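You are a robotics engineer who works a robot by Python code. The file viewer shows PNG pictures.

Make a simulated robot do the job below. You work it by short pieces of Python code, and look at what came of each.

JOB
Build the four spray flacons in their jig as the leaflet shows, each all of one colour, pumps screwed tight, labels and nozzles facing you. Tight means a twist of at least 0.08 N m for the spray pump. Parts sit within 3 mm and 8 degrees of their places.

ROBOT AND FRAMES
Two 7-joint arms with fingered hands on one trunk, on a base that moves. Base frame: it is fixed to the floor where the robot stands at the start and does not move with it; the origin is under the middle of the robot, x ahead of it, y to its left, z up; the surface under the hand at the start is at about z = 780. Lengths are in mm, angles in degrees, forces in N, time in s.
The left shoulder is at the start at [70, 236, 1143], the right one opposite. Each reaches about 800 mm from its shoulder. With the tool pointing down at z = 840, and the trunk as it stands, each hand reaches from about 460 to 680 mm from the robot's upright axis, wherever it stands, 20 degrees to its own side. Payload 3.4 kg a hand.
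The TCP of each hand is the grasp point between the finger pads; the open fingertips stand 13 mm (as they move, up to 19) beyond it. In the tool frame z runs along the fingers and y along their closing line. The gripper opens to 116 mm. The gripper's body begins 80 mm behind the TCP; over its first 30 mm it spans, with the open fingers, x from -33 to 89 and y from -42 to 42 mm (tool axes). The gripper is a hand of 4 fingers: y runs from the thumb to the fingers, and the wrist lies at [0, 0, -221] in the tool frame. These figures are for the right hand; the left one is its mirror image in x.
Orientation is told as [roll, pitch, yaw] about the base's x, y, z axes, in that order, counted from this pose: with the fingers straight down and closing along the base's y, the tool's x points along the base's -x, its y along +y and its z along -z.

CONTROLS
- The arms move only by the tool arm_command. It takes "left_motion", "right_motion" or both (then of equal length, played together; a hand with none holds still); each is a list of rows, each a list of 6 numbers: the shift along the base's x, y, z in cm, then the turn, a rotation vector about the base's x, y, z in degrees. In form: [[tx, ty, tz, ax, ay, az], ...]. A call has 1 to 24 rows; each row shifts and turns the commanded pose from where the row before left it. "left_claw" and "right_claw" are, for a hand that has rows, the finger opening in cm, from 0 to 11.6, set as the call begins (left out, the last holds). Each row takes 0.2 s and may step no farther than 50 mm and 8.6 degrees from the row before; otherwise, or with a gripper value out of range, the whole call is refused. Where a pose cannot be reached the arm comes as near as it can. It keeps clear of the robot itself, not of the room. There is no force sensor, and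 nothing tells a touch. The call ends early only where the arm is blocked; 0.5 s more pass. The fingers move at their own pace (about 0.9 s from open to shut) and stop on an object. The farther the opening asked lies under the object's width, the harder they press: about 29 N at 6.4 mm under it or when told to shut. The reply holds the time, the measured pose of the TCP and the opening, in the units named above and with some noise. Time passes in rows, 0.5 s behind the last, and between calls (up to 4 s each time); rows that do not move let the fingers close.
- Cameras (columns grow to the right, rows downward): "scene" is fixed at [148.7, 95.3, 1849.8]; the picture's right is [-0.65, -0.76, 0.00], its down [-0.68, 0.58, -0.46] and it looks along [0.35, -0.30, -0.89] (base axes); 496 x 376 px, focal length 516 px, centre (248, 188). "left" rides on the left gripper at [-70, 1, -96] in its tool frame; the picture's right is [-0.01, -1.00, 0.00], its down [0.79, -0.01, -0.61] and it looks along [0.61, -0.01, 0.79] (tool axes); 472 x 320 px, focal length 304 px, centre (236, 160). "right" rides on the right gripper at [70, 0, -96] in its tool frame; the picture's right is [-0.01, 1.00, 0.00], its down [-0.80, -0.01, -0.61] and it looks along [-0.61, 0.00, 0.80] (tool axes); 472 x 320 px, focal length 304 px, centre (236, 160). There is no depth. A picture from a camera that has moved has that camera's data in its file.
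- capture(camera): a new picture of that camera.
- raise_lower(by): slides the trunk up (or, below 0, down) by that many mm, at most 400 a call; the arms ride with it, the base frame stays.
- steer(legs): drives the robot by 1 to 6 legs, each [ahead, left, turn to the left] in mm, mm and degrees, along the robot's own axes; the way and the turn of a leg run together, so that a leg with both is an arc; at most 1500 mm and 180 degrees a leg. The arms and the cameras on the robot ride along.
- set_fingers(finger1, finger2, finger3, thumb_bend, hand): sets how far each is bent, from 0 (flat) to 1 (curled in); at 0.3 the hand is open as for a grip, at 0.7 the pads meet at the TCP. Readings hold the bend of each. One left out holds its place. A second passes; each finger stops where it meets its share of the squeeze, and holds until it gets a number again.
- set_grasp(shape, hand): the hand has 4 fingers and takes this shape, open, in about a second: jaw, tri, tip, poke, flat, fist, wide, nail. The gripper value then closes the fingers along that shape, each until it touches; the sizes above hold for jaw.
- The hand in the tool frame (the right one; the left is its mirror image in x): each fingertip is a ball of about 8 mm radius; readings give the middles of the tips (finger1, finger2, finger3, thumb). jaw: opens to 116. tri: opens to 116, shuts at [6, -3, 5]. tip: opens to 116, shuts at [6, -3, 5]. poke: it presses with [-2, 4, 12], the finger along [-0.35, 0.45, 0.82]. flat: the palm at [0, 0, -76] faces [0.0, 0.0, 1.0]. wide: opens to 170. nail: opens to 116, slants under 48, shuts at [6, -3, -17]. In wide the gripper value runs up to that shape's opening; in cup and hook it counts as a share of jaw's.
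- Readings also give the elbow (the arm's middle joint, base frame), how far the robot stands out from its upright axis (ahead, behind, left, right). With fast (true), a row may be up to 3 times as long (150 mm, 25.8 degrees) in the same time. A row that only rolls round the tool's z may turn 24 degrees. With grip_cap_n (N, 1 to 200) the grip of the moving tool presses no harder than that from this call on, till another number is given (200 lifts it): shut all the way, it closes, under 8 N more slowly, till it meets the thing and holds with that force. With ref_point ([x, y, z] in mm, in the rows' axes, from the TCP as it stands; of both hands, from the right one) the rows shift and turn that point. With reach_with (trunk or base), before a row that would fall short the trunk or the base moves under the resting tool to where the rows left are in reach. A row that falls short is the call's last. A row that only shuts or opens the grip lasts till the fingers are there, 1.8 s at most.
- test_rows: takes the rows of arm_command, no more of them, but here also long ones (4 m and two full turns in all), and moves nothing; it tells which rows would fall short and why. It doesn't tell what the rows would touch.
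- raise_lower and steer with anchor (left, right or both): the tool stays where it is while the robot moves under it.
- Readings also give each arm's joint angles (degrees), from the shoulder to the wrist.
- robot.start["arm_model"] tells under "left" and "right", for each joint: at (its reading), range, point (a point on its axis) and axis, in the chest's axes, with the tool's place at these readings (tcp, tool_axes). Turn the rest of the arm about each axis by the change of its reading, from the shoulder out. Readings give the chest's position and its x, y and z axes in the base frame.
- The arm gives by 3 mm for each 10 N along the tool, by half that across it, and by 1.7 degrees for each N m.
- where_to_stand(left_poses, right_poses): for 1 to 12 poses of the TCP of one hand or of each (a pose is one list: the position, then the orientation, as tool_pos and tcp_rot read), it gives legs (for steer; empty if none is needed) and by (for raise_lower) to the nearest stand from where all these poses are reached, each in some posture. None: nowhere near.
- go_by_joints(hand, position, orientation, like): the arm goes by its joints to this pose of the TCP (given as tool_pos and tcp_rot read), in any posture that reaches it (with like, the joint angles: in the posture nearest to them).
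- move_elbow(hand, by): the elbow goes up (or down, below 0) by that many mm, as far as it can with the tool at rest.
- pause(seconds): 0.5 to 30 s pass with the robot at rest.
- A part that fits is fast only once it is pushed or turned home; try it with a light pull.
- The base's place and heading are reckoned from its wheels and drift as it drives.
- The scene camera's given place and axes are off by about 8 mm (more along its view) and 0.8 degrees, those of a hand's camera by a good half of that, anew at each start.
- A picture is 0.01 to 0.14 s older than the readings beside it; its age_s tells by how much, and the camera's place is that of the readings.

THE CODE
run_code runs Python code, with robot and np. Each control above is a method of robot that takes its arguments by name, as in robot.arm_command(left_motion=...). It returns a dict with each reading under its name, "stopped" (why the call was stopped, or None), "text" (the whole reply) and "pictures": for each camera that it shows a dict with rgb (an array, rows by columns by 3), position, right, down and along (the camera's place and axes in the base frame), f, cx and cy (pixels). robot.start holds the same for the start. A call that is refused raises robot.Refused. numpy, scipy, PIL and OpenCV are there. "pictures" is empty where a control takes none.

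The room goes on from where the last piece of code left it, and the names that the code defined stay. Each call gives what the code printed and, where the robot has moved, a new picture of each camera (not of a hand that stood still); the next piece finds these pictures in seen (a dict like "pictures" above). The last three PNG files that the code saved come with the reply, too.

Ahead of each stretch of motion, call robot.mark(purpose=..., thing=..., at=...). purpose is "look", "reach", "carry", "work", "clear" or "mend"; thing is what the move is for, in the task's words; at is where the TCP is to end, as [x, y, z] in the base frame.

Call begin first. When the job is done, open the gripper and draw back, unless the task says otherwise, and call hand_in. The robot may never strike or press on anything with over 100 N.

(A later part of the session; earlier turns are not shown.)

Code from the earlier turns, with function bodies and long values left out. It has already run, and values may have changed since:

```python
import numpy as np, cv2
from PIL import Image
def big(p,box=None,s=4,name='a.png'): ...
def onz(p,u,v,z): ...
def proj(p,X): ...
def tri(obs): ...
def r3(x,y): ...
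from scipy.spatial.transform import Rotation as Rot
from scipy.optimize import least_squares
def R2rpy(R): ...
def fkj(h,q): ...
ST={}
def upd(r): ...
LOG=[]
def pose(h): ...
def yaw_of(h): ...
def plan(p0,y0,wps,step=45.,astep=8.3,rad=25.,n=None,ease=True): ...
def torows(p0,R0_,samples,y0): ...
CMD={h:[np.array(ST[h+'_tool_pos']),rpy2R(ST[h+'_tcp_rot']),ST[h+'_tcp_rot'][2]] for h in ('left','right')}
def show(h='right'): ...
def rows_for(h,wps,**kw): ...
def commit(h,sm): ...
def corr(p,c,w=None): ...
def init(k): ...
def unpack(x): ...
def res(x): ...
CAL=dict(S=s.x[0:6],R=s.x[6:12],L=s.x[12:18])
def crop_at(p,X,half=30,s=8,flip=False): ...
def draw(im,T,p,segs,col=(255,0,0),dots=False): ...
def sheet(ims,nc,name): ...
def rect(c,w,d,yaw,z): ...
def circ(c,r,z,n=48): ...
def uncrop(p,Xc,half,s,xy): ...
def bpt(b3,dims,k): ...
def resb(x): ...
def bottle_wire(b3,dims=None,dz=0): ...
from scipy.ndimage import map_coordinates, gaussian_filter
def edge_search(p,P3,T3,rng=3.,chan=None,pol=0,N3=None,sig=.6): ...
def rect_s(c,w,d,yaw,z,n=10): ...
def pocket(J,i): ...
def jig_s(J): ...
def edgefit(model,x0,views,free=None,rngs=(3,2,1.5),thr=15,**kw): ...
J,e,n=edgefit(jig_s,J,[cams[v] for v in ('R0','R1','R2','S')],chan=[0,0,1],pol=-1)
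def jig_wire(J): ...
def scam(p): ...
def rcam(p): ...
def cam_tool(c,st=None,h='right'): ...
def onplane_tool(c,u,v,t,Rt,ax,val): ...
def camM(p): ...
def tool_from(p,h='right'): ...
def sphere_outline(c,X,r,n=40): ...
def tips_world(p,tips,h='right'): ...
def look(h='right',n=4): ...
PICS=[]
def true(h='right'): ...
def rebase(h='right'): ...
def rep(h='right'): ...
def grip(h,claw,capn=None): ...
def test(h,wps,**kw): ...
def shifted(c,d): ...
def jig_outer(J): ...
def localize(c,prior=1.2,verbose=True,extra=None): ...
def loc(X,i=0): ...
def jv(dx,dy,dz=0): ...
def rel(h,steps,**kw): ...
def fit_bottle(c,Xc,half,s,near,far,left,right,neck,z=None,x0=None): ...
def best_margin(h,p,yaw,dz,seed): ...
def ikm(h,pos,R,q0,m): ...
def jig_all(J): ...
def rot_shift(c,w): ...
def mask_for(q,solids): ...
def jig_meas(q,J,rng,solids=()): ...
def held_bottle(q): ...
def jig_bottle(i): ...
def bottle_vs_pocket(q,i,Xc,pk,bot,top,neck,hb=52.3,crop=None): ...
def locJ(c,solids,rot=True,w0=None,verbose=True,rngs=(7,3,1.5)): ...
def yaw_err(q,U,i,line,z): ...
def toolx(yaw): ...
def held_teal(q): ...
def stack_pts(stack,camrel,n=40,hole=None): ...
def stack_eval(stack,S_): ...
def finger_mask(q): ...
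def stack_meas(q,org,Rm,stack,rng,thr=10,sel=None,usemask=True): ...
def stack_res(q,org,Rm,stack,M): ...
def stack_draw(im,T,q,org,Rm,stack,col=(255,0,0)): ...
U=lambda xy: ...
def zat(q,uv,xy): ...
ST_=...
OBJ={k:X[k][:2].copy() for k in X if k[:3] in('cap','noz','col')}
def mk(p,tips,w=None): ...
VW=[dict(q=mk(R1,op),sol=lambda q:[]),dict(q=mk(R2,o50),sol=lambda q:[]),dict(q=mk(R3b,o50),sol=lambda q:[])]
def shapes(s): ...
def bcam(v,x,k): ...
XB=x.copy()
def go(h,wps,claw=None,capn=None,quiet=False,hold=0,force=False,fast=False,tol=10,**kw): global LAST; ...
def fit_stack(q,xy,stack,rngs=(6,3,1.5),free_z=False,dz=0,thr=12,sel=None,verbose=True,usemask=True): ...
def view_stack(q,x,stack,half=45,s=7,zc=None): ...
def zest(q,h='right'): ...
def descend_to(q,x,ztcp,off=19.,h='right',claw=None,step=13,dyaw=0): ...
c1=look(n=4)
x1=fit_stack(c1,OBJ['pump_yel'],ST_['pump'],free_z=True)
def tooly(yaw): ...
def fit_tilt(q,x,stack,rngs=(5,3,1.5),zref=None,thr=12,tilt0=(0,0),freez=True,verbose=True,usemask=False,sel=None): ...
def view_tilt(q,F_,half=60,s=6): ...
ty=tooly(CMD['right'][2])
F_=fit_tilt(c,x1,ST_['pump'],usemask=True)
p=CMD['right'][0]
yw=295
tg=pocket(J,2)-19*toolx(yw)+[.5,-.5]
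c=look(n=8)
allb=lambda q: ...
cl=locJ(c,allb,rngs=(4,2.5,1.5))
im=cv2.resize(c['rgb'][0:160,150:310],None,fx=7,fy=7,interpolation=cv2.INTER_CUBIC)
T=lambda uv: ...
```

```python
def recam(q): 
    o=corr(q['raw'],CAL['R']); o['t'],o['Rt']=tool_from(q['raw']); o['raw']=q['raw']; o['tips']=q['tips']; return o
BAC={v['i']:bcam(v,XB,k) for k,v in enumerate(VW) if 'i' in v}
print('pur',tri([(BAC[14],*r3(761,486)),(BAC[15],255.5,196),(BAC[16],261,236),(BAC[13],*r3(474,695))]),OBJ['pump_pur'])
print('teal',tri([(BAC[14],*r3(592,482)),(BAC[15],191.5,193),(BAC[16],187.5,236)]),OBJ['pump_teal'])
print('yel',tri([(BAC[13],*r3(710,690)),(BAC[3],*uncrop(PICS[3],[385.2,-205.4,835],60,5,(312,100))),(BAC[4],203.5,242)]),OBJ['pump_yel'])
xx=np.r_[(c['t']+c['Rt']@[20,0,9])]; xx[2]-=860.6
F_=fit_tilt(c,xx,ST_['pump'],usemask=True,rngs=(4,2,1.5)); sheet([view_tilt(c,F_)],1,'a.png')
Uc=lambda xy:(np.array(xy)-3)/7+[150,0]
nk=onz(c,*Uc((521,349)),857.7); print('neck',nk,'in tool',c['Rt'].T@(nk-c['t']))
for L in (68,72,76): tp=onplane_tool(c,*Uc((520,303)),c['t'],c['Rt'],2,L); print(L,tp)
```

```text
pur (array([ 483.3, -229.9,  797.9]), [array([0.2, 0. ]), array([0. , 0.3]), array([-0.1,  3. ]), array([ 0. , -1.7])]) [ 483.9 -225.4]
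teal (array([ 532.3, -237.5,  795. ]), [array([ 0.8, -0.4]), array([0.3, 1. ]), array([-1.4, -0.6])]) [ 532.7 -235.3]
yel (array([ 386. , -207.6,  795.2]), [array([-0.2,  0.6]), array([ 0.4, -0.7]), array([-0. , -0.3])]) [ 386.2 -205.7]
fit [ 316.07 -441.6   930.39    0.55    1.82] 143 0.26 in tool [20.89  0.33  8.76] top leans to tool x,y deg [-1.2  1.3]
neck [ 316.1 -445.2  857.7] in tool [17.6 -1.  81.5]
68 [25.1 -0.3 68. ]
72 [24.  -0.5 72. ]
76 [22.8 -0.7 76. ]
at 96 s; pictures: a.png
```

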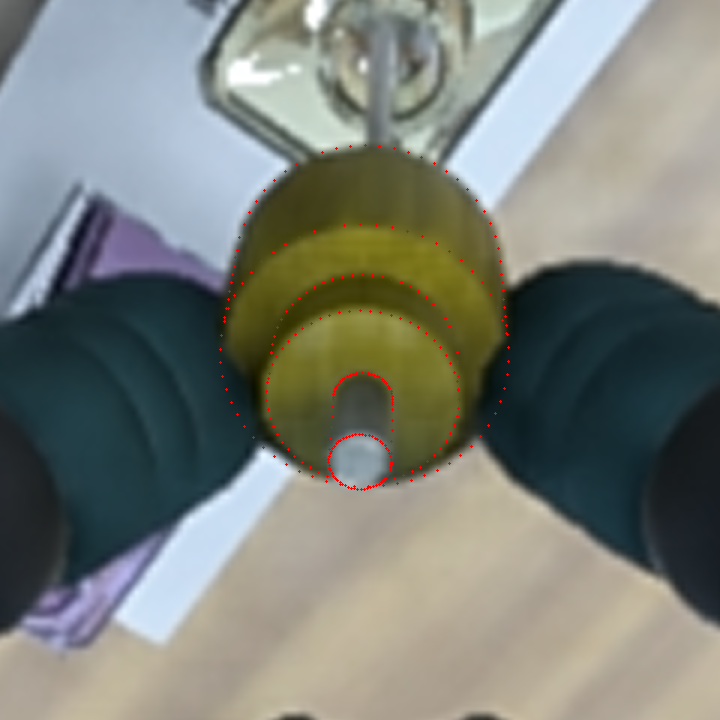

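```python
def tv(dx,dy,dz=0,h='right'):
    y=CMD[h][2]; return np.r_[dx*toolx(y)+dy*tooly(y),dz]
rel('right',[(tv(-4.8,-1,-3),0,6),(tv(0,0,-22),0,11),(tv(1.5,-.3,-27),0,13)],rad=2); rep()
c=look(n=6); 
def held_fit(c,stack,guess,zref=None,**kw):
    zr=stack[0][2] if zref is None else zref
    xx=c['t']+c['Rt']@np.array(guess,float); xx[2]-=zr
    return fit_tilt(c,xx,stack,usemask=True,zref=zr,**{'rngs':(4,2,1.5),**kw})
F_=held_fit(c,ST_['pump'],[21,.3,9]); cl=locJ(c,allb,rngs=(4,2.5,1.5))
print('pocket in tool',cl['Rt'].T@(np.r_[pocket(J,2),857.7]-cl['t']))
im=cv2.resize(c['rgb'][0:160,150:310],None,fx=7,fy=7,interpolation=cv2.INTER_CUBIC); T=lambda uv:(np.asarray(uv)-[150,0])*7+3
draw(im,T,cl,[circ(pocket(J,2),7.3,857.7)]+jig_wire(J),dots=True);draw(im,T,cl,[rect(pocket(J,2),39.2,27.4,J[2],841.3)]); sheet([im],1,'a.png')
```

```text
right t 97.5 pos [325.9, -467.4, 888.5] rot [0.0, -0.1, -65.0] cmd [ 325.5 -467.4  889. ] 295.0 w 10.5 
  tips [[19.3, 14.1, 4.1], [-19.7, 6.2, 3.8], [-19.3, -4.3, 3.4], [17.8, -13.5, 4.3]] bend [0.66, 0.71, 0.72, 0.65] 
  q [71.9, 92.1, -75.9, 137.6, -92.8, 86.8, -159.1] elb [91.2, -667.5, 1130.3] chest z 1127.7
  true [ 325.8 -465.7  889.3] err [0.25 1.75 0.34] ang [ 0.01 -0.03  0.04]
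fit [ 317.07 -446.28  880.68    0.36    1.79] 143 0.26 in tool [21.25  0.33  8.65] top leans to tool x,y deg [-1.1  1.5]
locJ [-0.51  0.1  -0.29  0.    0.01  0.  ] 76 0.02 [ 325.3 -465.6  889.1]
pocket in tool [21.2  0.5 31.3]
at 98 s; pictures: scene, right, a.png
```

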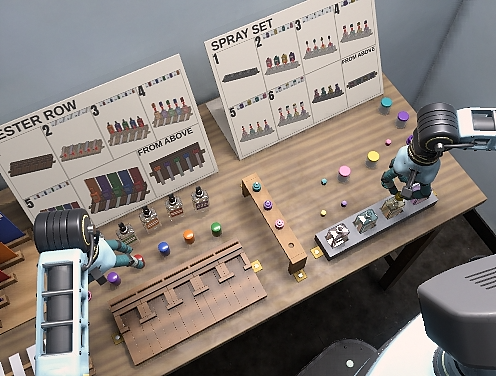

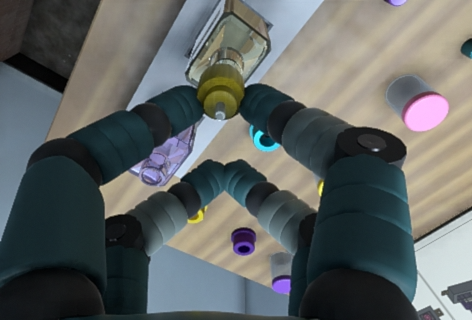

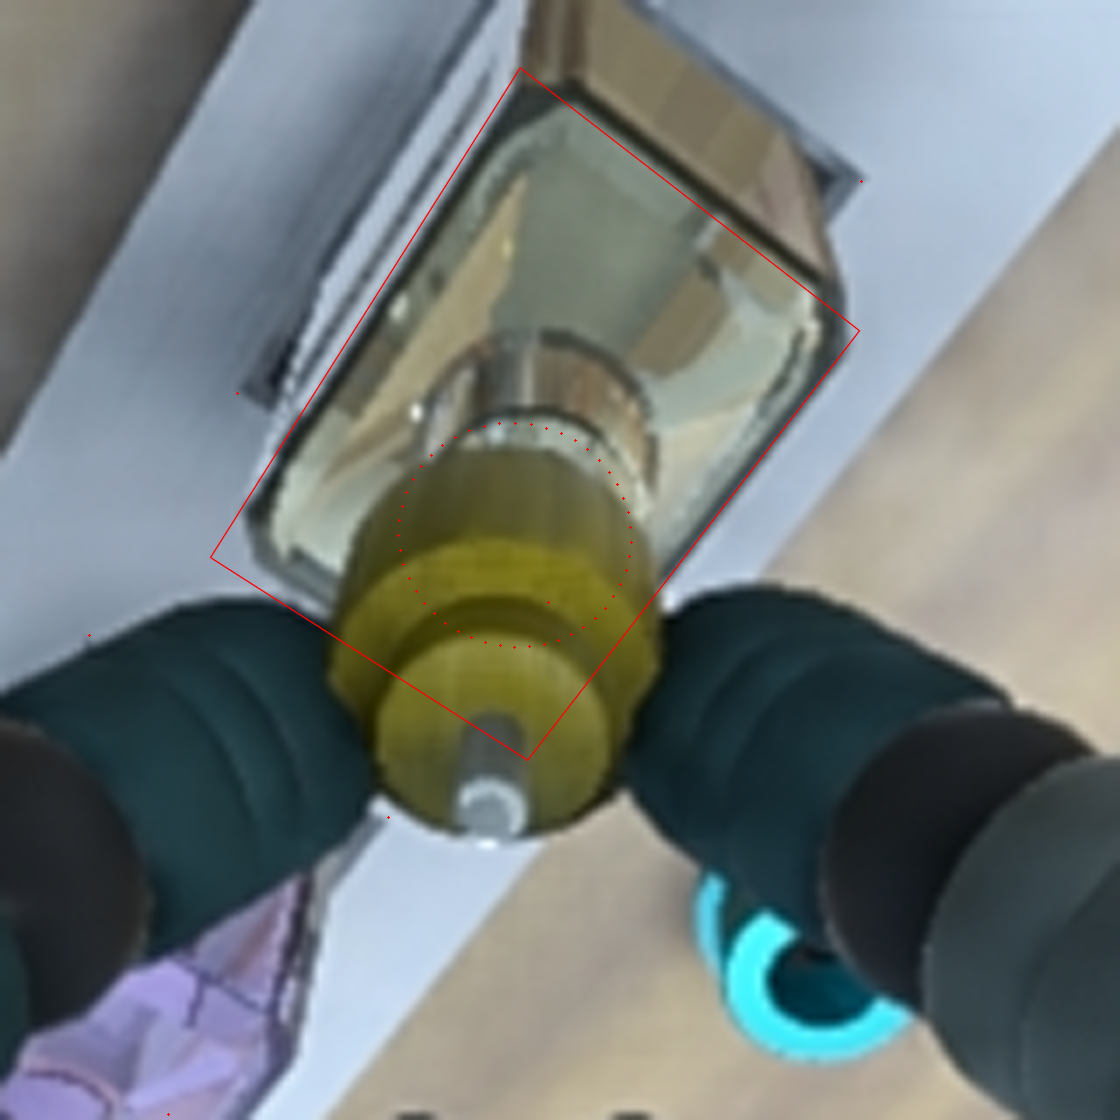

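```python
def mon(tag='',guess=[21,.3,9],stack=None,n=3):
    q=look(n=n); F_=held_fit(q,stack or ST_['pump'],guess,verbose=False); ql=locJ(q,allb,rngs=(4,2.5,1.5),verbose=False)
    it=q['Rt'].T@(F_[0]-q['t']); ax=q['Rt'].T@F_[1][:,2]; w=ql['t']+ql['Rt']@it
    print(tag,'cmd z %.1f read %.1f cam %.1f loc %.1f'%(CMD['right'][0][2],ST['right_tool_pos'][2],q['t'][2],ql['t'][2]),'part in tool',np.array2string(it,precision=2),'lean',np.degrees(ax[:2]).round(1),'part world',w,'yaw',round(R2rpy(q['Rt'])[2],2))
    q['F']=F_; q['ql']=ql; q['it']=it; return q
def zoom(q,box=(150,20,310,160),s=5,gam=.75):
    a=cv2.resize(q['rgbf'][box[1]:box[3],box[0]:box[2]],None,fx=s,fy=s,interpolation=cv2.INTER_CUBIC); return np.clip(255*(np.clip(a,0,255)/255.)**gam,0,255).astype(np.uint8)
c_a=c
rel('right',[(tv(.4,1.2,-3),0,5),(tv(0,0,-12),0,5)],rad=1,ease=False,quiet=True)
c=mon('down'); show()
sheet([zoom(c_a),zoom(c)],2,'a.png')
```

```text
down cmd z 874.0 read 875.0 cam 873.3 loc 874.6 part in tool [22.12  0.33  6.7 ] lean [0.1 1.2] part world [ 316.8 -444.2  867.9] yaw -65.0
right t 99.1 pos [326.3, -466.2, 875.0] rot [0.0, -0.1, -65.1] cmd [ 326.4 -466.5  874. ] 295.0 w 10.5 
  tips [[19.3, 14.1, 4.1], [-19.7, 6.2, 3.8], [-19.3, -4.3, 3.4], [17.8, -13.5, 4.3]] bend [0.66, 0.71, 0.72, 0.65] 
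  q [70.1, 91.6, -77.3, 137.3, -95.2, 84.7, -158.8] elb [94.3, -664.1, 1127.2] chest z 1127.8
at 99 s; pictures: scene, right, a.png
```

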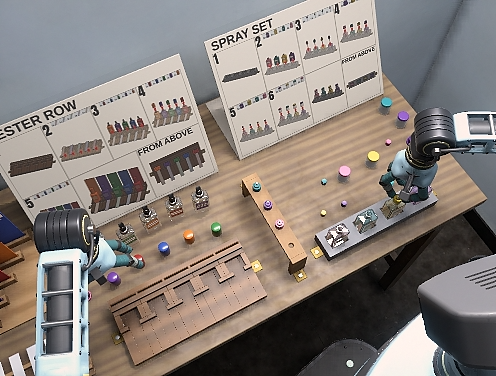

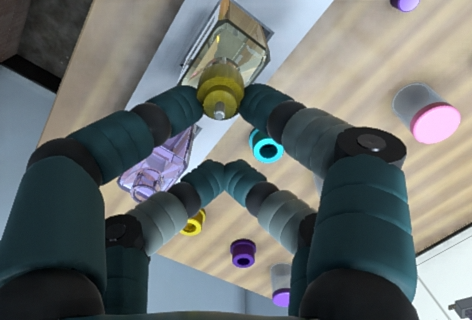

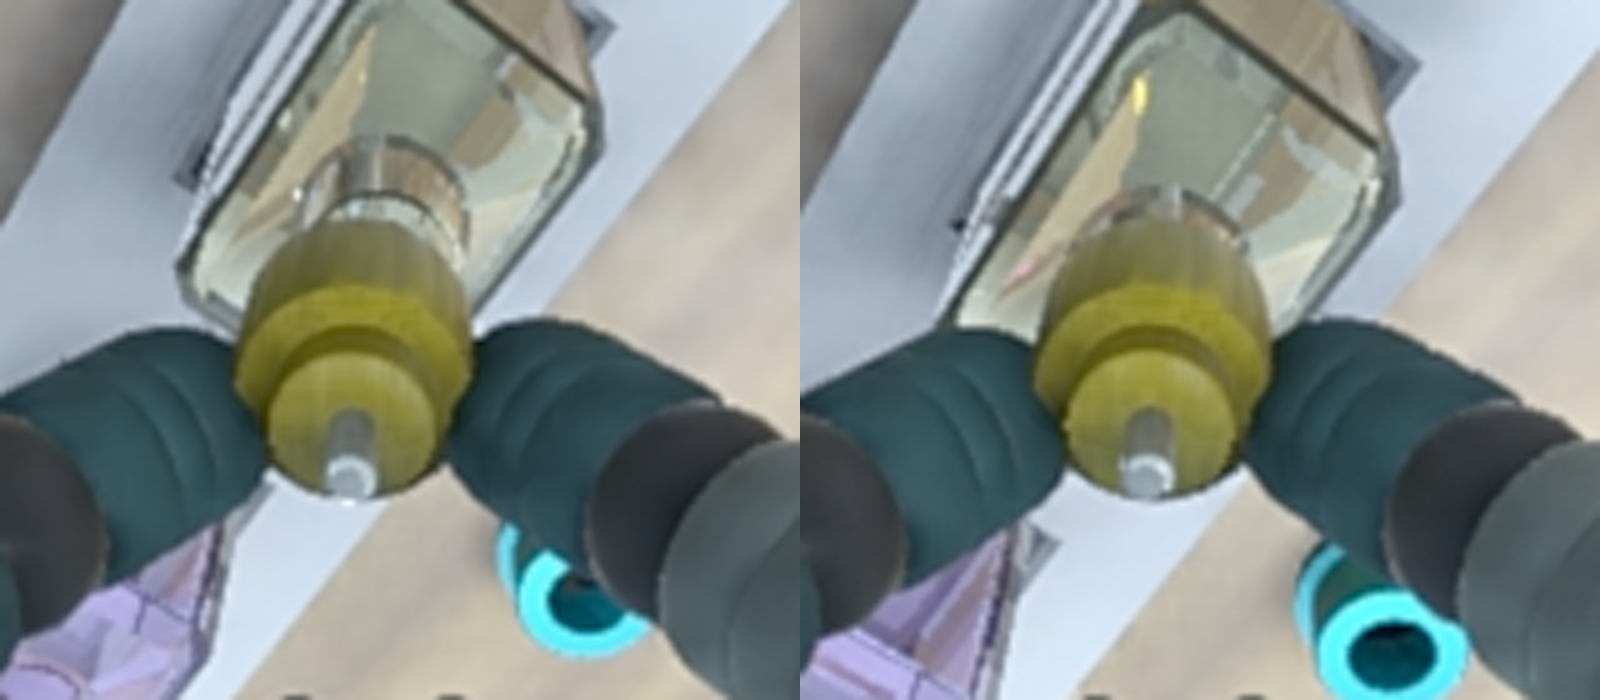

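```python
robot.mark(purpose='work',thing='yellow spray pump',at=[326,-466,868])
c_a=c
rel('right',[(tv(0,0,-4.5),0,3)],ease=False,quiet=True)
c=mon('down'); show()
sheet([zoom(c_a),zoom(c)],2,'a.png')
```

```text
down cmd z 869.5 read 872.4 cam 871.2 loc 872.6 part in tool [21.41 -0.02  6.25] lean [-0.7  1.4] part world [ 316.5 -446.3  866.4] yaw -64.98
right t 99.7 pos [326.3, -465.7, 872.4] rot [0.1, 0.0, -65.0] cmd [ 326.4 -466.5  869.5] 295.0 w 10.8 
  tips [[19.3, 14.1, 4.1], [-19.7, 6.2, 3.8], [-19.3, -4.3, 3.4], [17.8, -13.5, 4.3]] bend [0.66, 0.71, 0.72, 0.65] 
  q [69.7, 91.4, -77.4, 137.0, -95.4, 84.3, -158.9] elb [93.5, -661.4, 1130.4] chest z 1127.8
at 100 s; pictures: scene, a.png
```

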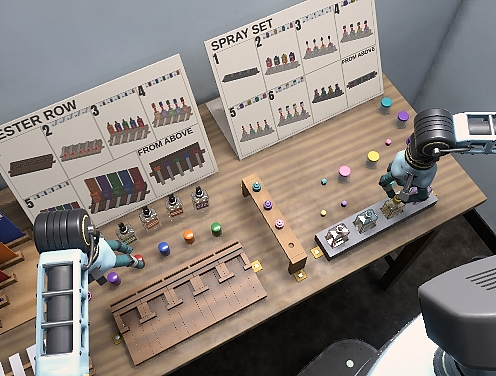

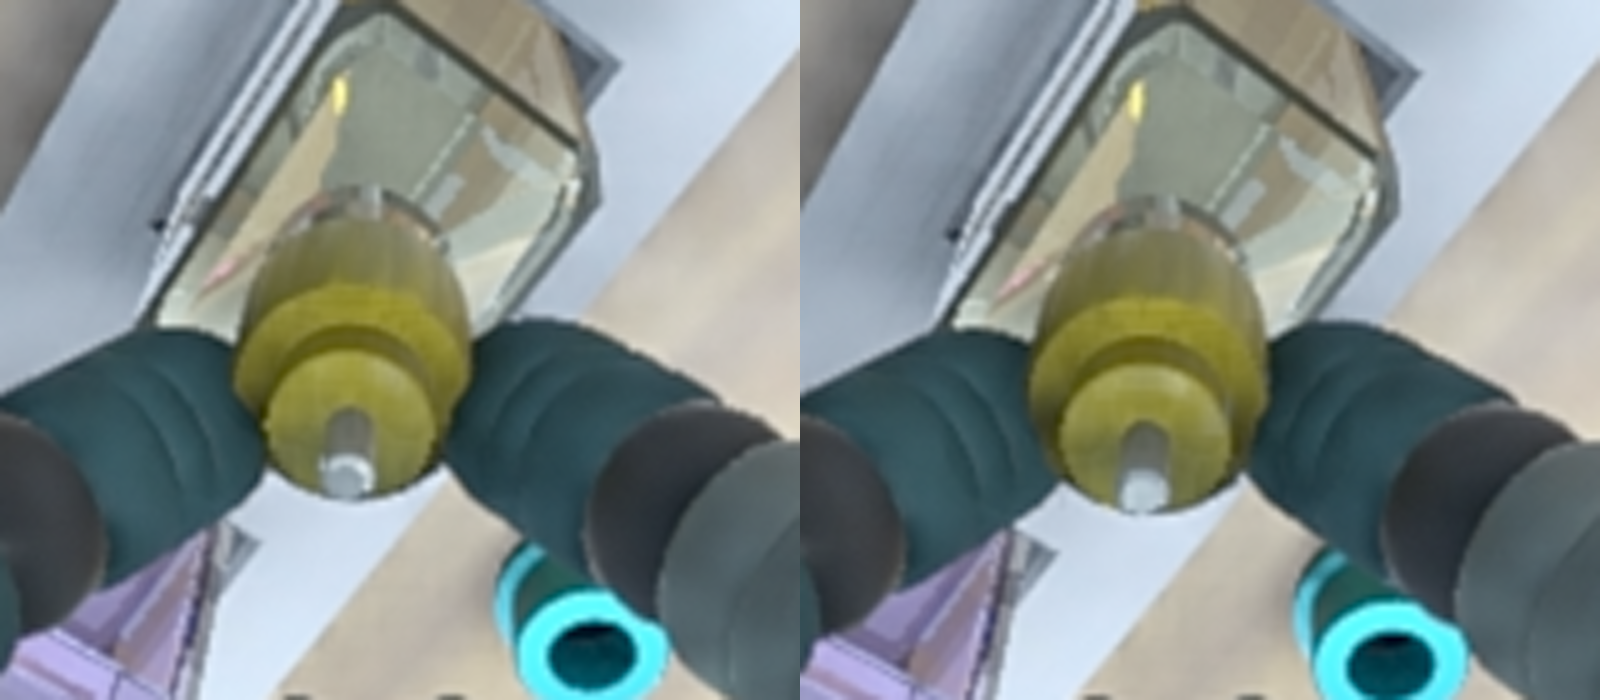

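```python
def twist(h,dyaw,off=(21.,0.),dz=0.,astep=12.,shift=(0,0),claw=None,capn=None):
    global LAST
    p0,R0_,y0=CMD[h]; ax=p0[:2]+off[0]*toolx(y0)+off[1]*tooly(y0)
    n=max(1,int(np.ceil(abs(dyaw)/astep))); w=np.ones(n+(1 if n>2 else 0)); 
    if n>2: w[0]=w[-1]=.5
    fr=np.cumsum(w)/w.sum()
    sm=np.array([np.r_[ax+np.array(shift)*f-off[0]*toolx(y0+dyaw*f)-off[1]*tooly(y0+dyaw*f),p0[2]+dz*f,y0+dyaw*f] for f in fr])
    rows=torows(p0,R0_,sm,y0)
    t=robot.test_rows(**{h+'_motion':rows[:24]})['text']
    if not t.startswith('every'): raise RuntimeError(t)
    for i in range(0,len(rows),24):
        a={h+'_motion':rows[i:i+24]}
        if abs(dyaw)/n>8.5: a['fast']=True
        if claw is not None and i==0: a[h+'_claw']=claw/10
        if capn is not None and i==0: a['grip_cap_n']=capn
        LAST=r=upd(robot.arm_command(**a)); head=r['text'].split('clock:')[0].strip()
        if head: print('REPLY:',head)
        if r['stopped']: raise RuntimeError(r['text'])
    commit(h,sm); LOG.append((h,CMD[h][0].copy(),CMD[h][2],dict(ST)))
def ribs(q,F_=None):
    org,Rm,st=F_ or q['F']; r=st[0][0]; a0=np.arctan2(*(q['position']-org)[[1,0]]); a=a0+np.radians(np.arange(-55,55.1,.5)); zs=np.linspace(st[0][1]+2,st[0][2]-1.5,12)
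    P=org+np.stack([r*np.cos(a)[None]+0*zs[:,None],r*np.sin(a)[None]+0*zs[:,None],zs[:,None]+0*a[None]],-1)@Rm.T
    uv=proj(q,P); g=q['rgbf'].sum(2); I=map_coordinates(g,[uv[...,1],uv[...,0]],order=3).mean(0)
    from scipy.ndimage import gaussian_filter1d
    I=I/gaussian_filter1d(I,14)-1; deg=np.degrees(a); wv=np.hanning(len(a))
    return {n:(I*wv*np.exp(-1j*n*a)).sum()/wv.sum()*2 for n in range(14,50)},I,deg
Z,I,deg=ribs(c); print({n:round(abs(v)*100,1) for n,v in Z.items()})
c_a=c; T0=[c]
twist('right',-100,off=(21.2,0),dz=-.5); c=mon('-100',[21.2,0,7.5],n=6); show(); T0.append(c)
sheet([zoom(c_a),zoom(c)],2,'a.png')
```

```text
{14: np.float64(1.2), 15: np.float64(1.8), 16: np.float64(2.0), 17: np.float64(1.8), 18: np.float64(1.3), 19: np.float64(0.7), 20: np.float64(0.7), 21: np.float64(1.2), 22: np.float64(1.5), 23: np.float64(1.5), 24: np.float64(1.4), 25: np.float64(1.1), 26: np.float64(0.9), 27: np.float64(0.7), 28: np.float64(0.7), 29: np.float64(0.7), 30: np.float64(0.8), 31: np.float64(0.8), 32: np.float64(0.7), 33: np.float64(0.6), 34: np.float64(0.4), 35: np.float64(0.2), 36: np.float64(0.2), 37: np.float64(0.2), 38: np.float64(0.2), 39: np.float64(0.2), 40: np.float64(0.2), 41: np.float64(0.2), 42: np.float64(0.1), 43: np.float64(0.1), 44: np.float64(0.1), 45: np.float64(0.2), 46: np.float64(0.2), 47: np.float64(0.3), 48: np.float64(0.3), 49: np.float64(0.3)}
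-100 cmd z 869.0 read 870.5 cam 870.6 loc 870.1 part in tool [22.15  0.03  4.75] lean [ 0.1 -0.2] part world [ 316.7 -444.8  865.5] yaw -164.84
right t 102.2 pos [296.1, -450.8, 870.5] rot [0.1, 0.3, -164.8] cmd [ 297.  -452.8  869. ] 195.0 w 10.9 
  tips [[19.7, 14.9, 3.5], [-19.7, 6.2, 3.8], [-19.3, -4.3, 3.4], [17.8, -13.5, 4.3]] bend [0.66, 0.71, 0.72, 0.65] 
  q [65.0, 94.9, -74.5, 144.4, -96.8, 82.6, -54.9] elb [77.7, -661.1, 1131.8] chest z 1127.7
at 102 s; pictures: scene, right, a.png
```

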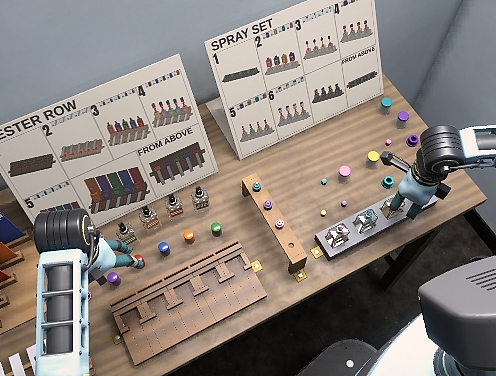

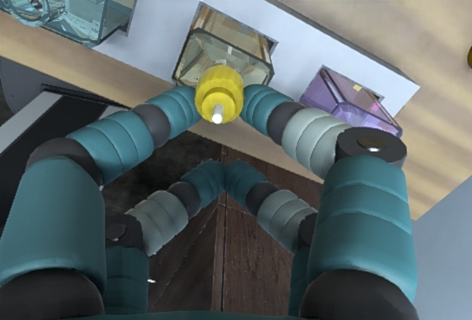

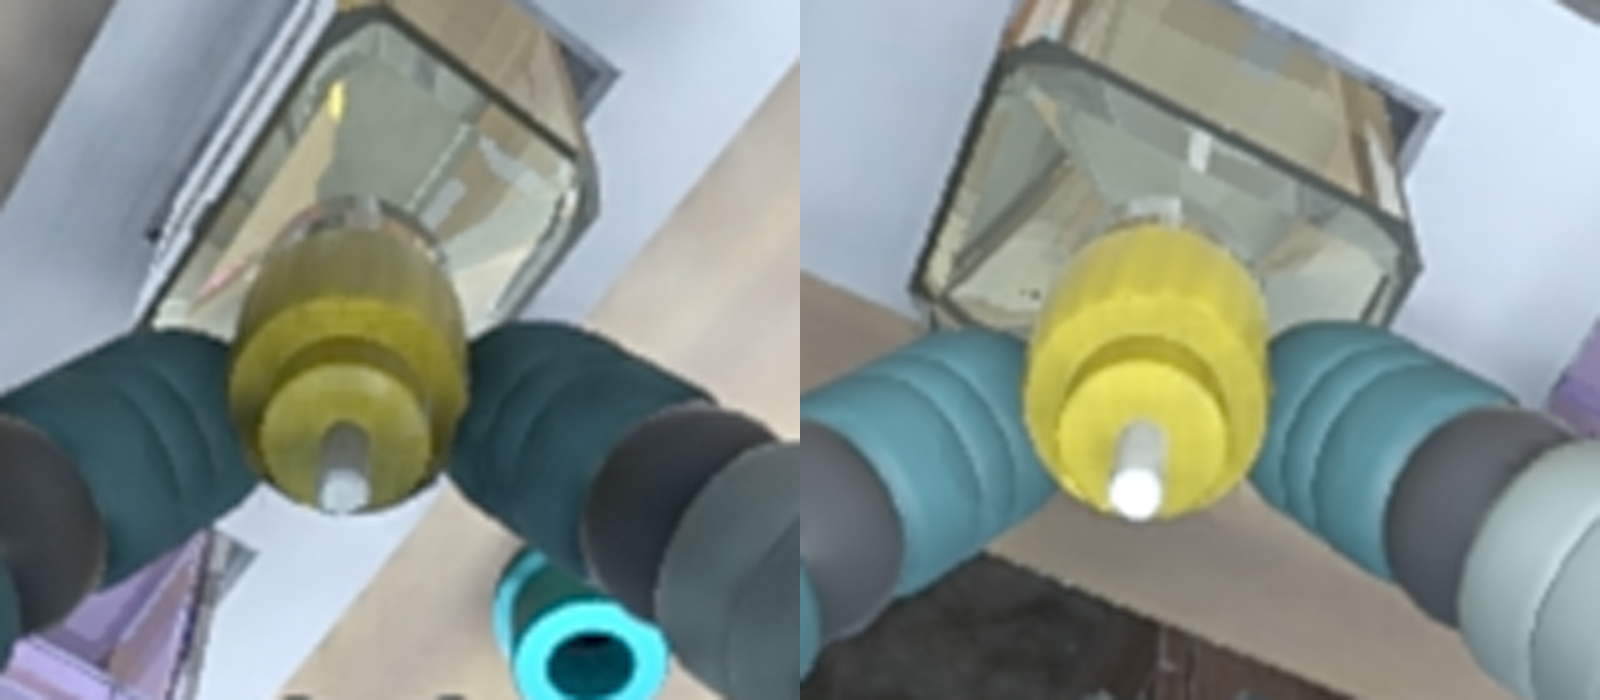

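```python
def ribshow(qs,name='b.png'):
    rows=[]
    for q in qs:
        Z,I,deg=ribs(q); n=max(range(18,42),key=lambda n:abs(Z[n])); print(n,round(abs(Z[n])*100,1),{k:round(abs(Z[k])*100,1) for k in (20,24,28,30,32,36)})
        rows.append(np.tile(np.clip(128+I*2000,0,255).astype(np.uint8)[None,:,None],(12,1,3)))
    big(np.vstack(rows),None,4,name)
c_a=c
twist('right',-105,off=(21.2,0),dz=-.8); c=mon('-205',[21.5,0,6],n=6); show(); T0.append(c)
sheet([zoom(c_a),zoom(c)],2,'a.png'); ribshow(T0)
```

```text
-205 cmd z 868.2 read 869.1 cam 868.2 loc 869.1 part in tool [22.63 -0.16  5.13] lean [-1.4  0.2] part world [ 316.8 -446.2  864. ] yaw 89.89
right t 104.8 pos [317.1, -423.7, 869.1] rot [0.0, 0.2, 89.9] cmd [ 317.5 -426.1  868.2] 90.0 w 10.8 
  tips [[19.7, 14.9, 3.5], [-19.7, 6.2, 3.8], [-19.3, -4.3, 3.4], [17.8, -13.5, 4.3]] bend [0.66, 0.71, 0.72, 0.65] 
  q [61.6, 84.6, -69.9, 140.8, -98.2, 86.9, 56.2] elb [125.6, -659.2, 1115.1] chest z 1127.7
23 1.5 {20: np.float64(0.7), 24: np.float64(1.4), 28: np.float64(0.7), 30: np.float64(0.8), 32: np.float64(0.7), 36: np.float64(0.2)}
19 1.3 {20: np.float64(1.1), 24: np.float64(0.2), 28: np.float64(0.2), 30: np.float64(0.4), 32: np.float64(0.4), 36: np.float64(0.1)}
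18 1.4 {20: np.float64(1.1), 24: np.float64(0.3), 28: np.float64(0.4), 30: np.float64(0.5), 32: np.float64(0.4), 36: np.float64(0.1)}
at 105 s; pictures: scene, right, a.png, b.png
```

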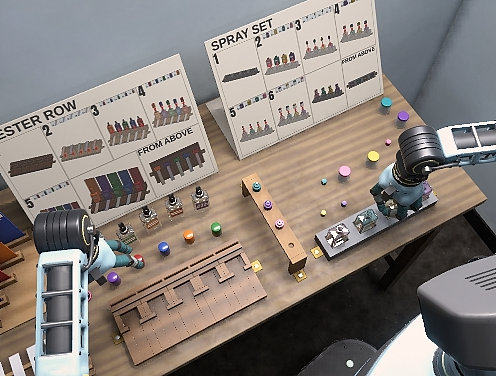

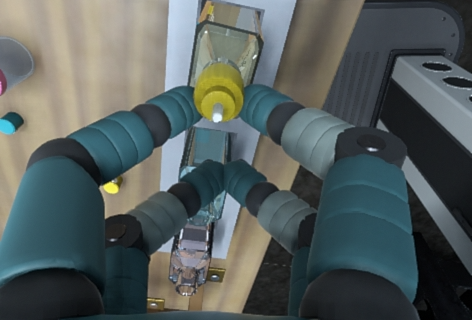

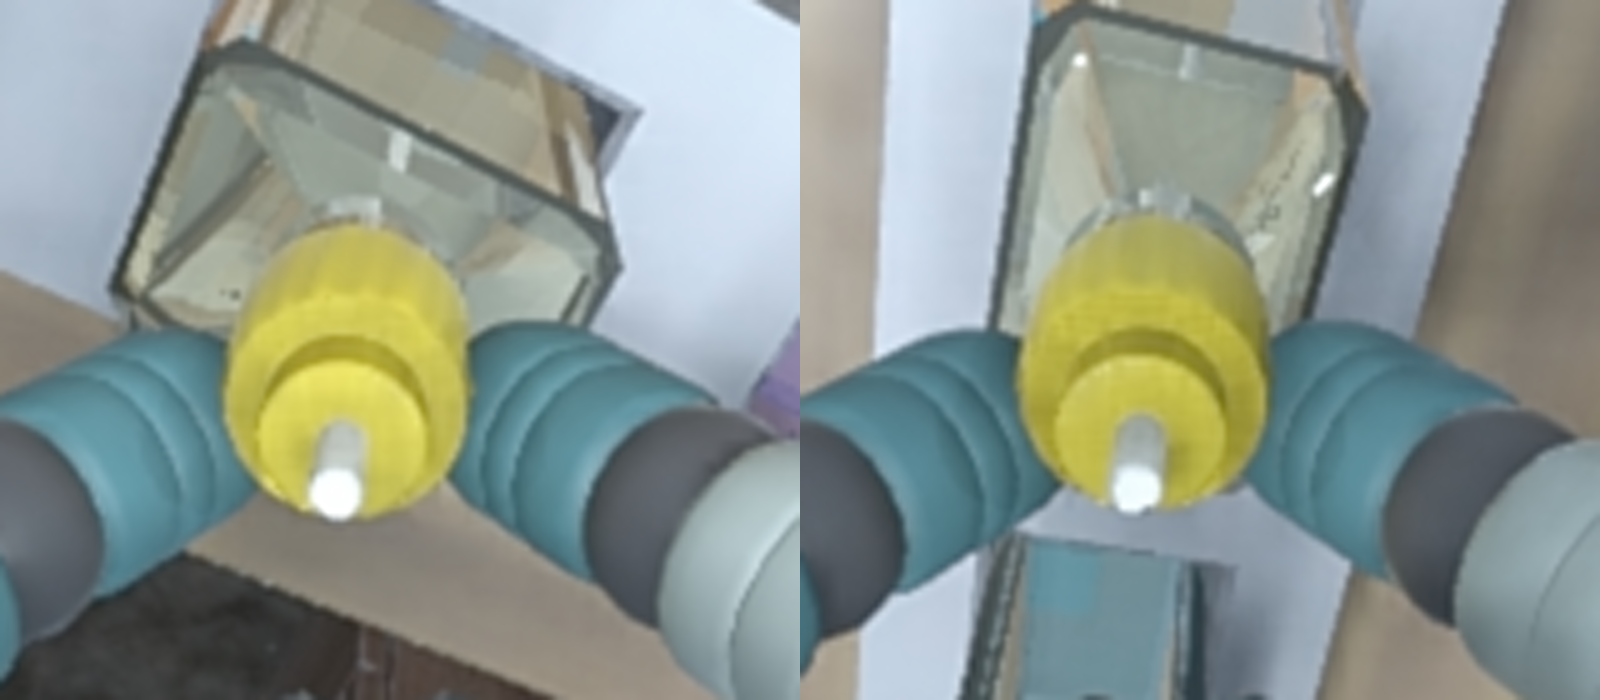

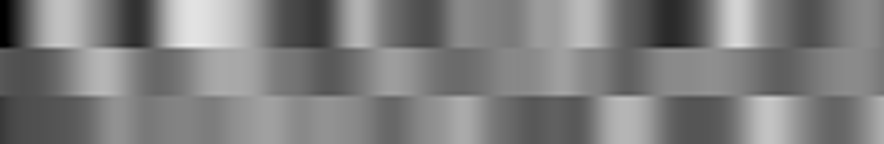

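```python
c_a=c
twist('right',-108,off=(21.5,0),dz=-1.5); c=mon('-313',[22,0,6],n=6); show(); T0.append(c)
sheet([zoom(c_a),zoom(c)],2,'a.png'); ribshow(T0)
```

```text
-313 cmd z 866.7 read 867.3 cam 867.9 loc 867.1 part in tool [23.13 -0.57  4.37] lean [-0.6  0.7] part world [ 315.9 -445.4  862.8] yaw -17.97
right t 107.5 pos [338.4, -452.6, 867.3] rot [0.2, 0.4, -17.9] cmd [ 337.9 -454.3  866.7] -18.0 w 10.8 
  tips [[19.1, 12.7, 3.7], [-19.7, 6.2, 3.8], [-19.3, -4.3, 3.4], [17.8, -13.5, 4.3]] bend [0.67, 0.71, 0.72, 0.65] 
  q [57.5, 86.4, -65.3, 134.9, -96.6, 85.9, 156.4] elb [113.5, -661.3, 1117.9] chest z 1127.7
23 1.5 {20: np.float64(0.7), 24: np.float64(1.4), 28: np.float64(0.7), 30: np.float64(0.8), 32: np.float64(0.7), 36: np.float64(0.2)}
19 1.3 {20: np.float64(1.1), 24: np.float64(0.2), 28: np.float64(0.2), 30: np.float64(0.4), 32: np.float64(0.4), 36: np.float64(0.1)}
18 1.4 {20: np.float64(1.1), 24: np.float64(0.3), 28: np.float64(0.4), 30: np.float64(0.5), 32: np.float64(0.4), 36: np.float64(0.1)}
18 2.1 {20: np.float64(2.1), 24: np.float64(0.9), 28: np.float64(0.6), 30: np.float64(0.5), 32: np.float64(0.6), 36: np.float64(0.7)}
at 107 s; pictures: scene, right, a.png, b.png
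```

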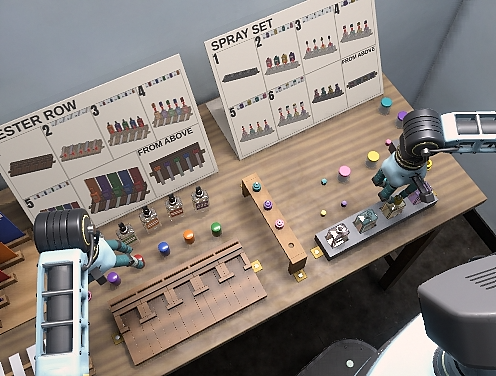

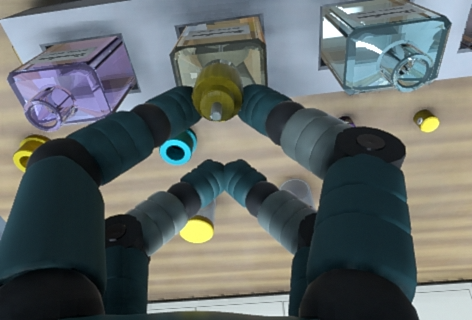

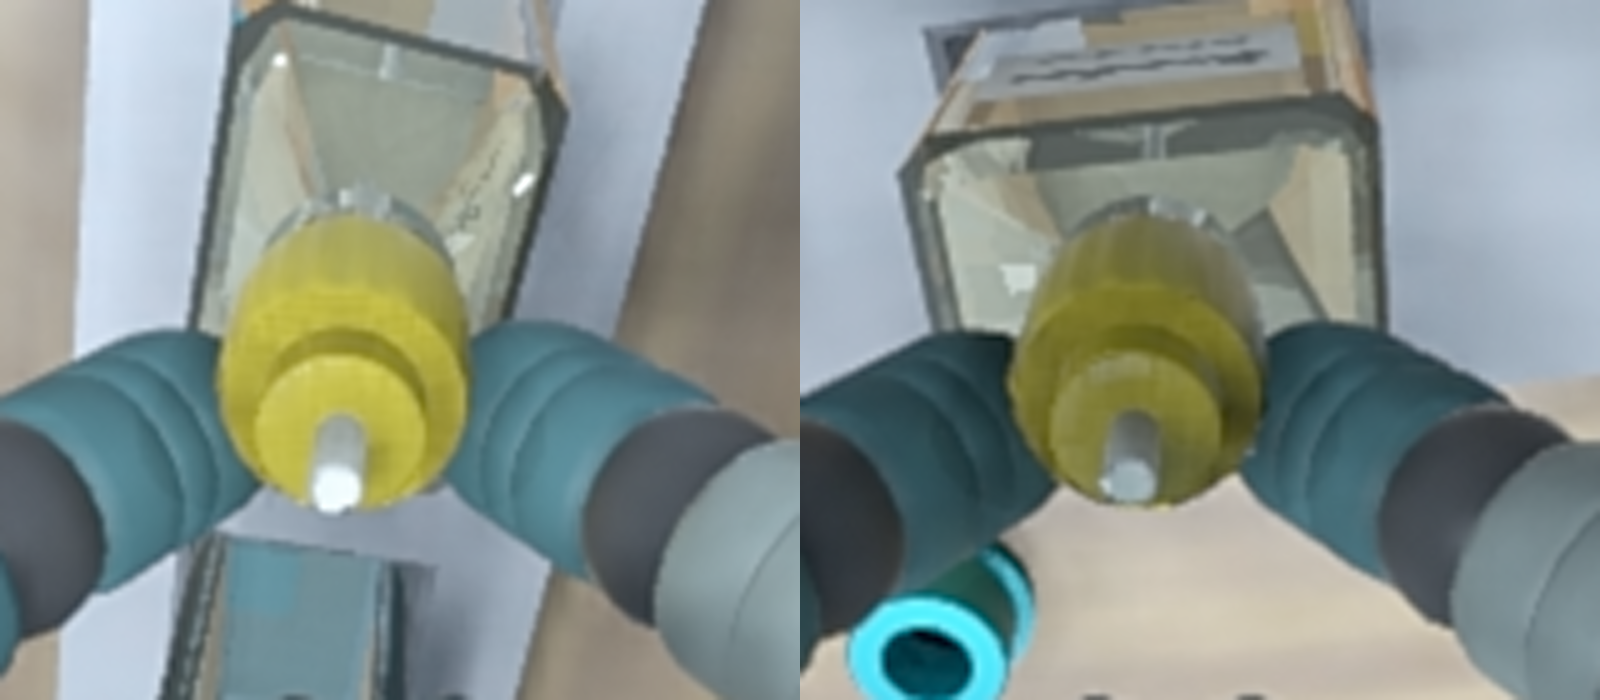

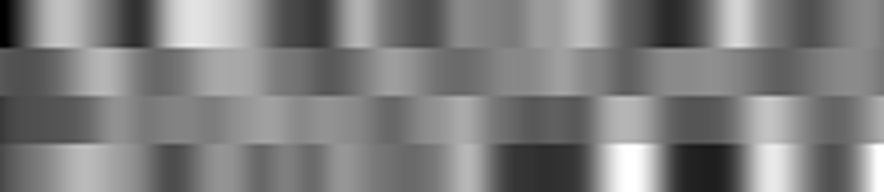

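```python
def twist(h,dyaw,off=(21.,0.),dz=0.,astep=12.,shift=(0,0),claw=None,capn=None,off2=None,pre=0):
    global LAST
    off=np.array(off,float); off2=off if off2 is None else np.array(off2,float)
    p0,R0_,y0=CMD[h]; ax=p0[:2]+off[0]*toolx(y0)+off[1]*tooly(y0)
    n=max(1,int(np.ceil(abs(dyaw)/astep))); w=np.ones(n+(1 if n>2 else 0)); 
    if n>2: w[0]=w[-1]=.5
    fr=np.r_[np.zeros(pre),np.cumsum(w)/w.sum()]; sm=[]
    for f in fr:
        o=off+(off2-off)*min(1,f*3); y=y0+dyaw*f
        sm.append(np.r_[ax+np.array(shift)*f-o[0]*toolx(y)-o[1]*tooly(y),p0[2]+dz*f,y])
    sm=np.array(sm); rows=torows(p0,R0_,sm,y0)
    t=robot.test_rows(**{h+'_motion':rows[:24]})['text']
    if not t.startswith('every'): raise RuntimeError(t)
    for i in range(0,len(rows),24):
        a={h+'_motion':rows[i:i+24]}
        if abs(dyaw)/n>8.5: a['fast']=True
        if claw is not None and i==0: a[h+'_claw']=claw/10
        if capn is not None and i==0: a['grip_cap_n']=capn
        LAST=r=upd(robot.arm_command(**a)); head=r['text'].split('clock:')[0].strip()
        if head: print('REPLY:',head)
        if r['stopped']: raise RuntimeError(r['text'])
    commit(h,sm); LOG.append((h,CMD[h][0].copy(),CMD[h][2],dict(ST)))
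grip('right',28)
c_a=mon('open',[22,0,5],n=6)
twist('right',315,off=(c_a['it'][0]-.3,c_a['it'][1]),off2=(19,0),dz=1.,astep=22)
c=mon('back',[19,0,5],n=6); show()
sheet([zoom(c_a),zoom(c)],2,'a.png')
```

```text
right t 108.8 pos [338.2, -453.2, 865.1] rot [0.1, 0.2, -18.1] cmd [ 337.9 -454.3  866.7] -18.0 w 27.7 
  tips [[18.9, 22.1, 4.2], [-18.8, 21.5, 4.9], [-18.8, -22.1, 4.9], [17.8, -21.9, 5.1]] bend [0.61, 0.61, 0.6, 0.61] 
  q [57.3, 86.5, -65.5, 135.1, -97.1, 85.5, 156.6] elb [114.8, -658.5, 1115.6] chest z 1127.6
open cmd z 866.7 read 865.1 cam 865.8 loc 864.9 part in tool [23.49 -0.25 -0.46] lean [8.7 1.6] part world [ 315.4 -444.7  865.5] yaw -18.13
back cmd z 867.7 read 866.6 cam 866.1 loc 867.2 part in tool [18.49  1.27  2.89] lean [-1.7 -0.7] part world [ 316.9 -446.7  864.5] yaw -62.83
right t 112.6 pos [324.2, -464.0, 866.6] rot [-0.2, 0.3, -62.9] cmd [ 324.4 -464.3  867.7] 297.0 w 27.6 
  tips [[18.9, 22.1, 4.2], [-19.4, 22.0, 4.3], [-18.8, -22.1, 4.9], [17.8, -21.9, 5.1]] bend [0.61, 0.6, 0.6, 0.61] 
  q [48.0, 91.2, -56.9, 137.1, -95.8, 83.5, -160.5] elb [95.3, -664.6, 1127.4] chest z 1127.6
at 113 s; pictures: scene, right, a.png
```

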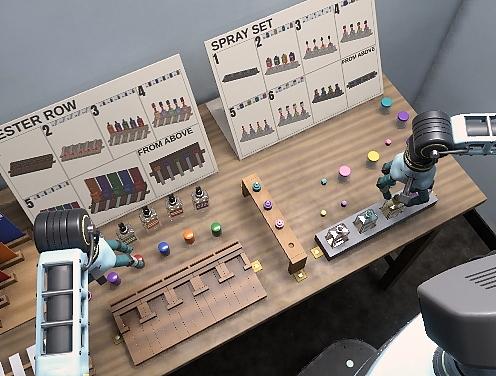

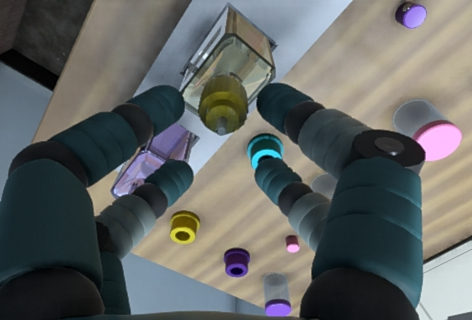

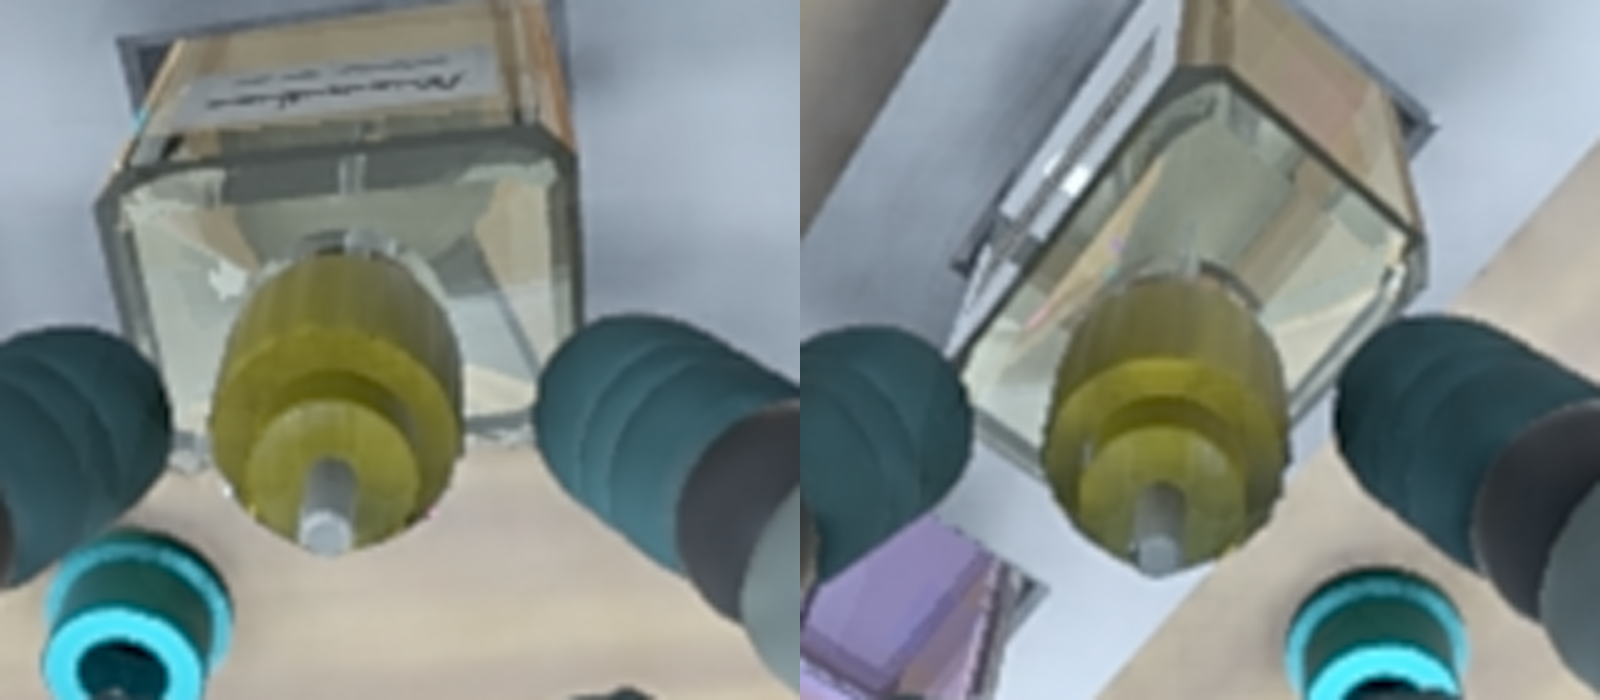

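```python
def neck_gap(q):
    org,Rm,st=q['F']; u0,v0=proj(q,org+Rm@[0,0,st[0][1]]); d=q['position']-org; d[2]=0; d/=np.linalg.norm(d)
    e=proj(q,org+Rm@[0,0,st[0][1]]+d*st[0][0]); vs=np.arange(-14,6,.2)
    prof=np.stack([np.mean([map_coordinates(q['rgbf'][...,k],[e[1]+vs+(du**2)/45.,np.full_like(vs,e[0]+du)],order=3) for du in (-9,-7,-5,-3,3,5,7,9)],0) for k in range(3)],1)
    return np.clip(prof,0,255).astype(np.uint8)
def gapshow(qs,name='b.png'):
    im=np.concatenate([np.tile(neck_gap(q)[:,None],(1,20,1)) for q in qs],1); im=np.clip(255*(im/255.)**.8,0,255).astype(np.uint8); im=cv2.resize(im,None,fx=5,fy=5,interpolation=cv2.INTER_NEAREST)
    for k in range(0,100,5): im[k*5,:8]=(255,0,0)
    Image.fromarray(im).save(name)
T0.append(c)
rel('right',[(tv(-.3,1.,1.2),0,5)],quiet=True)
grip('right',0,12)
c_a=mon('pinch',[19,0,5],n=5); T0.append(c_a)
twist('right',-105,off=(19.2,0),dz=-1.5); c=mon('-418',[19.5,0,5],n=6); show(); T0.append(c)
sheet([zoom(c_a),zoom(c)],2,'a.png'); gapshow(T0); ribshow(T0[-3:],'c.png')
```

```text
right t 114.2 pos [324.8, -462.8, 868.0] rot [-0.4, 0.1, -63.0] cmd [ 325.4 -464.1  868.9] 297.0 w 8.2 
  tips [[18.9, 18.1, 5.7], [-19.6, 7.6, 4.9], [-18.8, -7.3, 5.6], [19.7, -15.9, 5.5]] bend [0.63, 0.7, 0.7, 0.66] 
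  q [48.1, 91.0, -56.8, 137.1, -95.7, 83.7, -160.3] elb [96.7, -663.7, 1128.2] chest z 1127.6
pinch cmd z 868.9 read 868.0 cam 868.1 loc 868.3 part in tool [17.68  0.88  4.91] lean [-1.4  0.2] part world [ 317.5 -446.2  863.5] yaw -62.95
-418 cmd z 867.4 read 867.9 cam 867.4 loc 866.7 part in tool [21.66 -0.17 -0.49] lean [ 5.5 -6. ] part world [ 317.7 -444.7  867.2] yaw -167.79
right t 116.8 pos [297.2, -451.4, 867.9] rot [-0.1, -0.2, -167.8] cmd [ 298.  -451.   867.4] 192.0 w 8.7 
  tips [[19.2, 16.1, 3.9], [-18.9, 5.1, 3.6], [-19.4, -6.1, 3.3], [18.9, -13.1, 3.9]] bend [0.65, 0.71, 0.71, 0.66] 
  q [45.1, 94.8, -55.5, 143.8, -96.2, 81.2, -51.6] elb [85.6, -662.0, 1140.7] chest z 1127.6
18 2.2 {20: np.float64(1.0), 24: np.float64(1.3), 28: np.float64(0.7), 30: np.float64(0.5), 32: np.float64(0.1), 36: np.float64(0.1)}
18 2.0 {20: np.float64(1.2), 24: np.float64(1.2), 28: np.float64(0.5), 30: np.float64(0.3), 32: np.float64(0.2), 36: np.float64(0.0)}
21 1.1 {20: np.float64(1.0), 24: np.float64(0.6), 28: np.float64(0.5), 30: np.float64(0.3), 32: np.float64(0.2), 36: np.float64(0.1)}
at 117 s; pictures: scene, right, a.png, b.png, c.png
```

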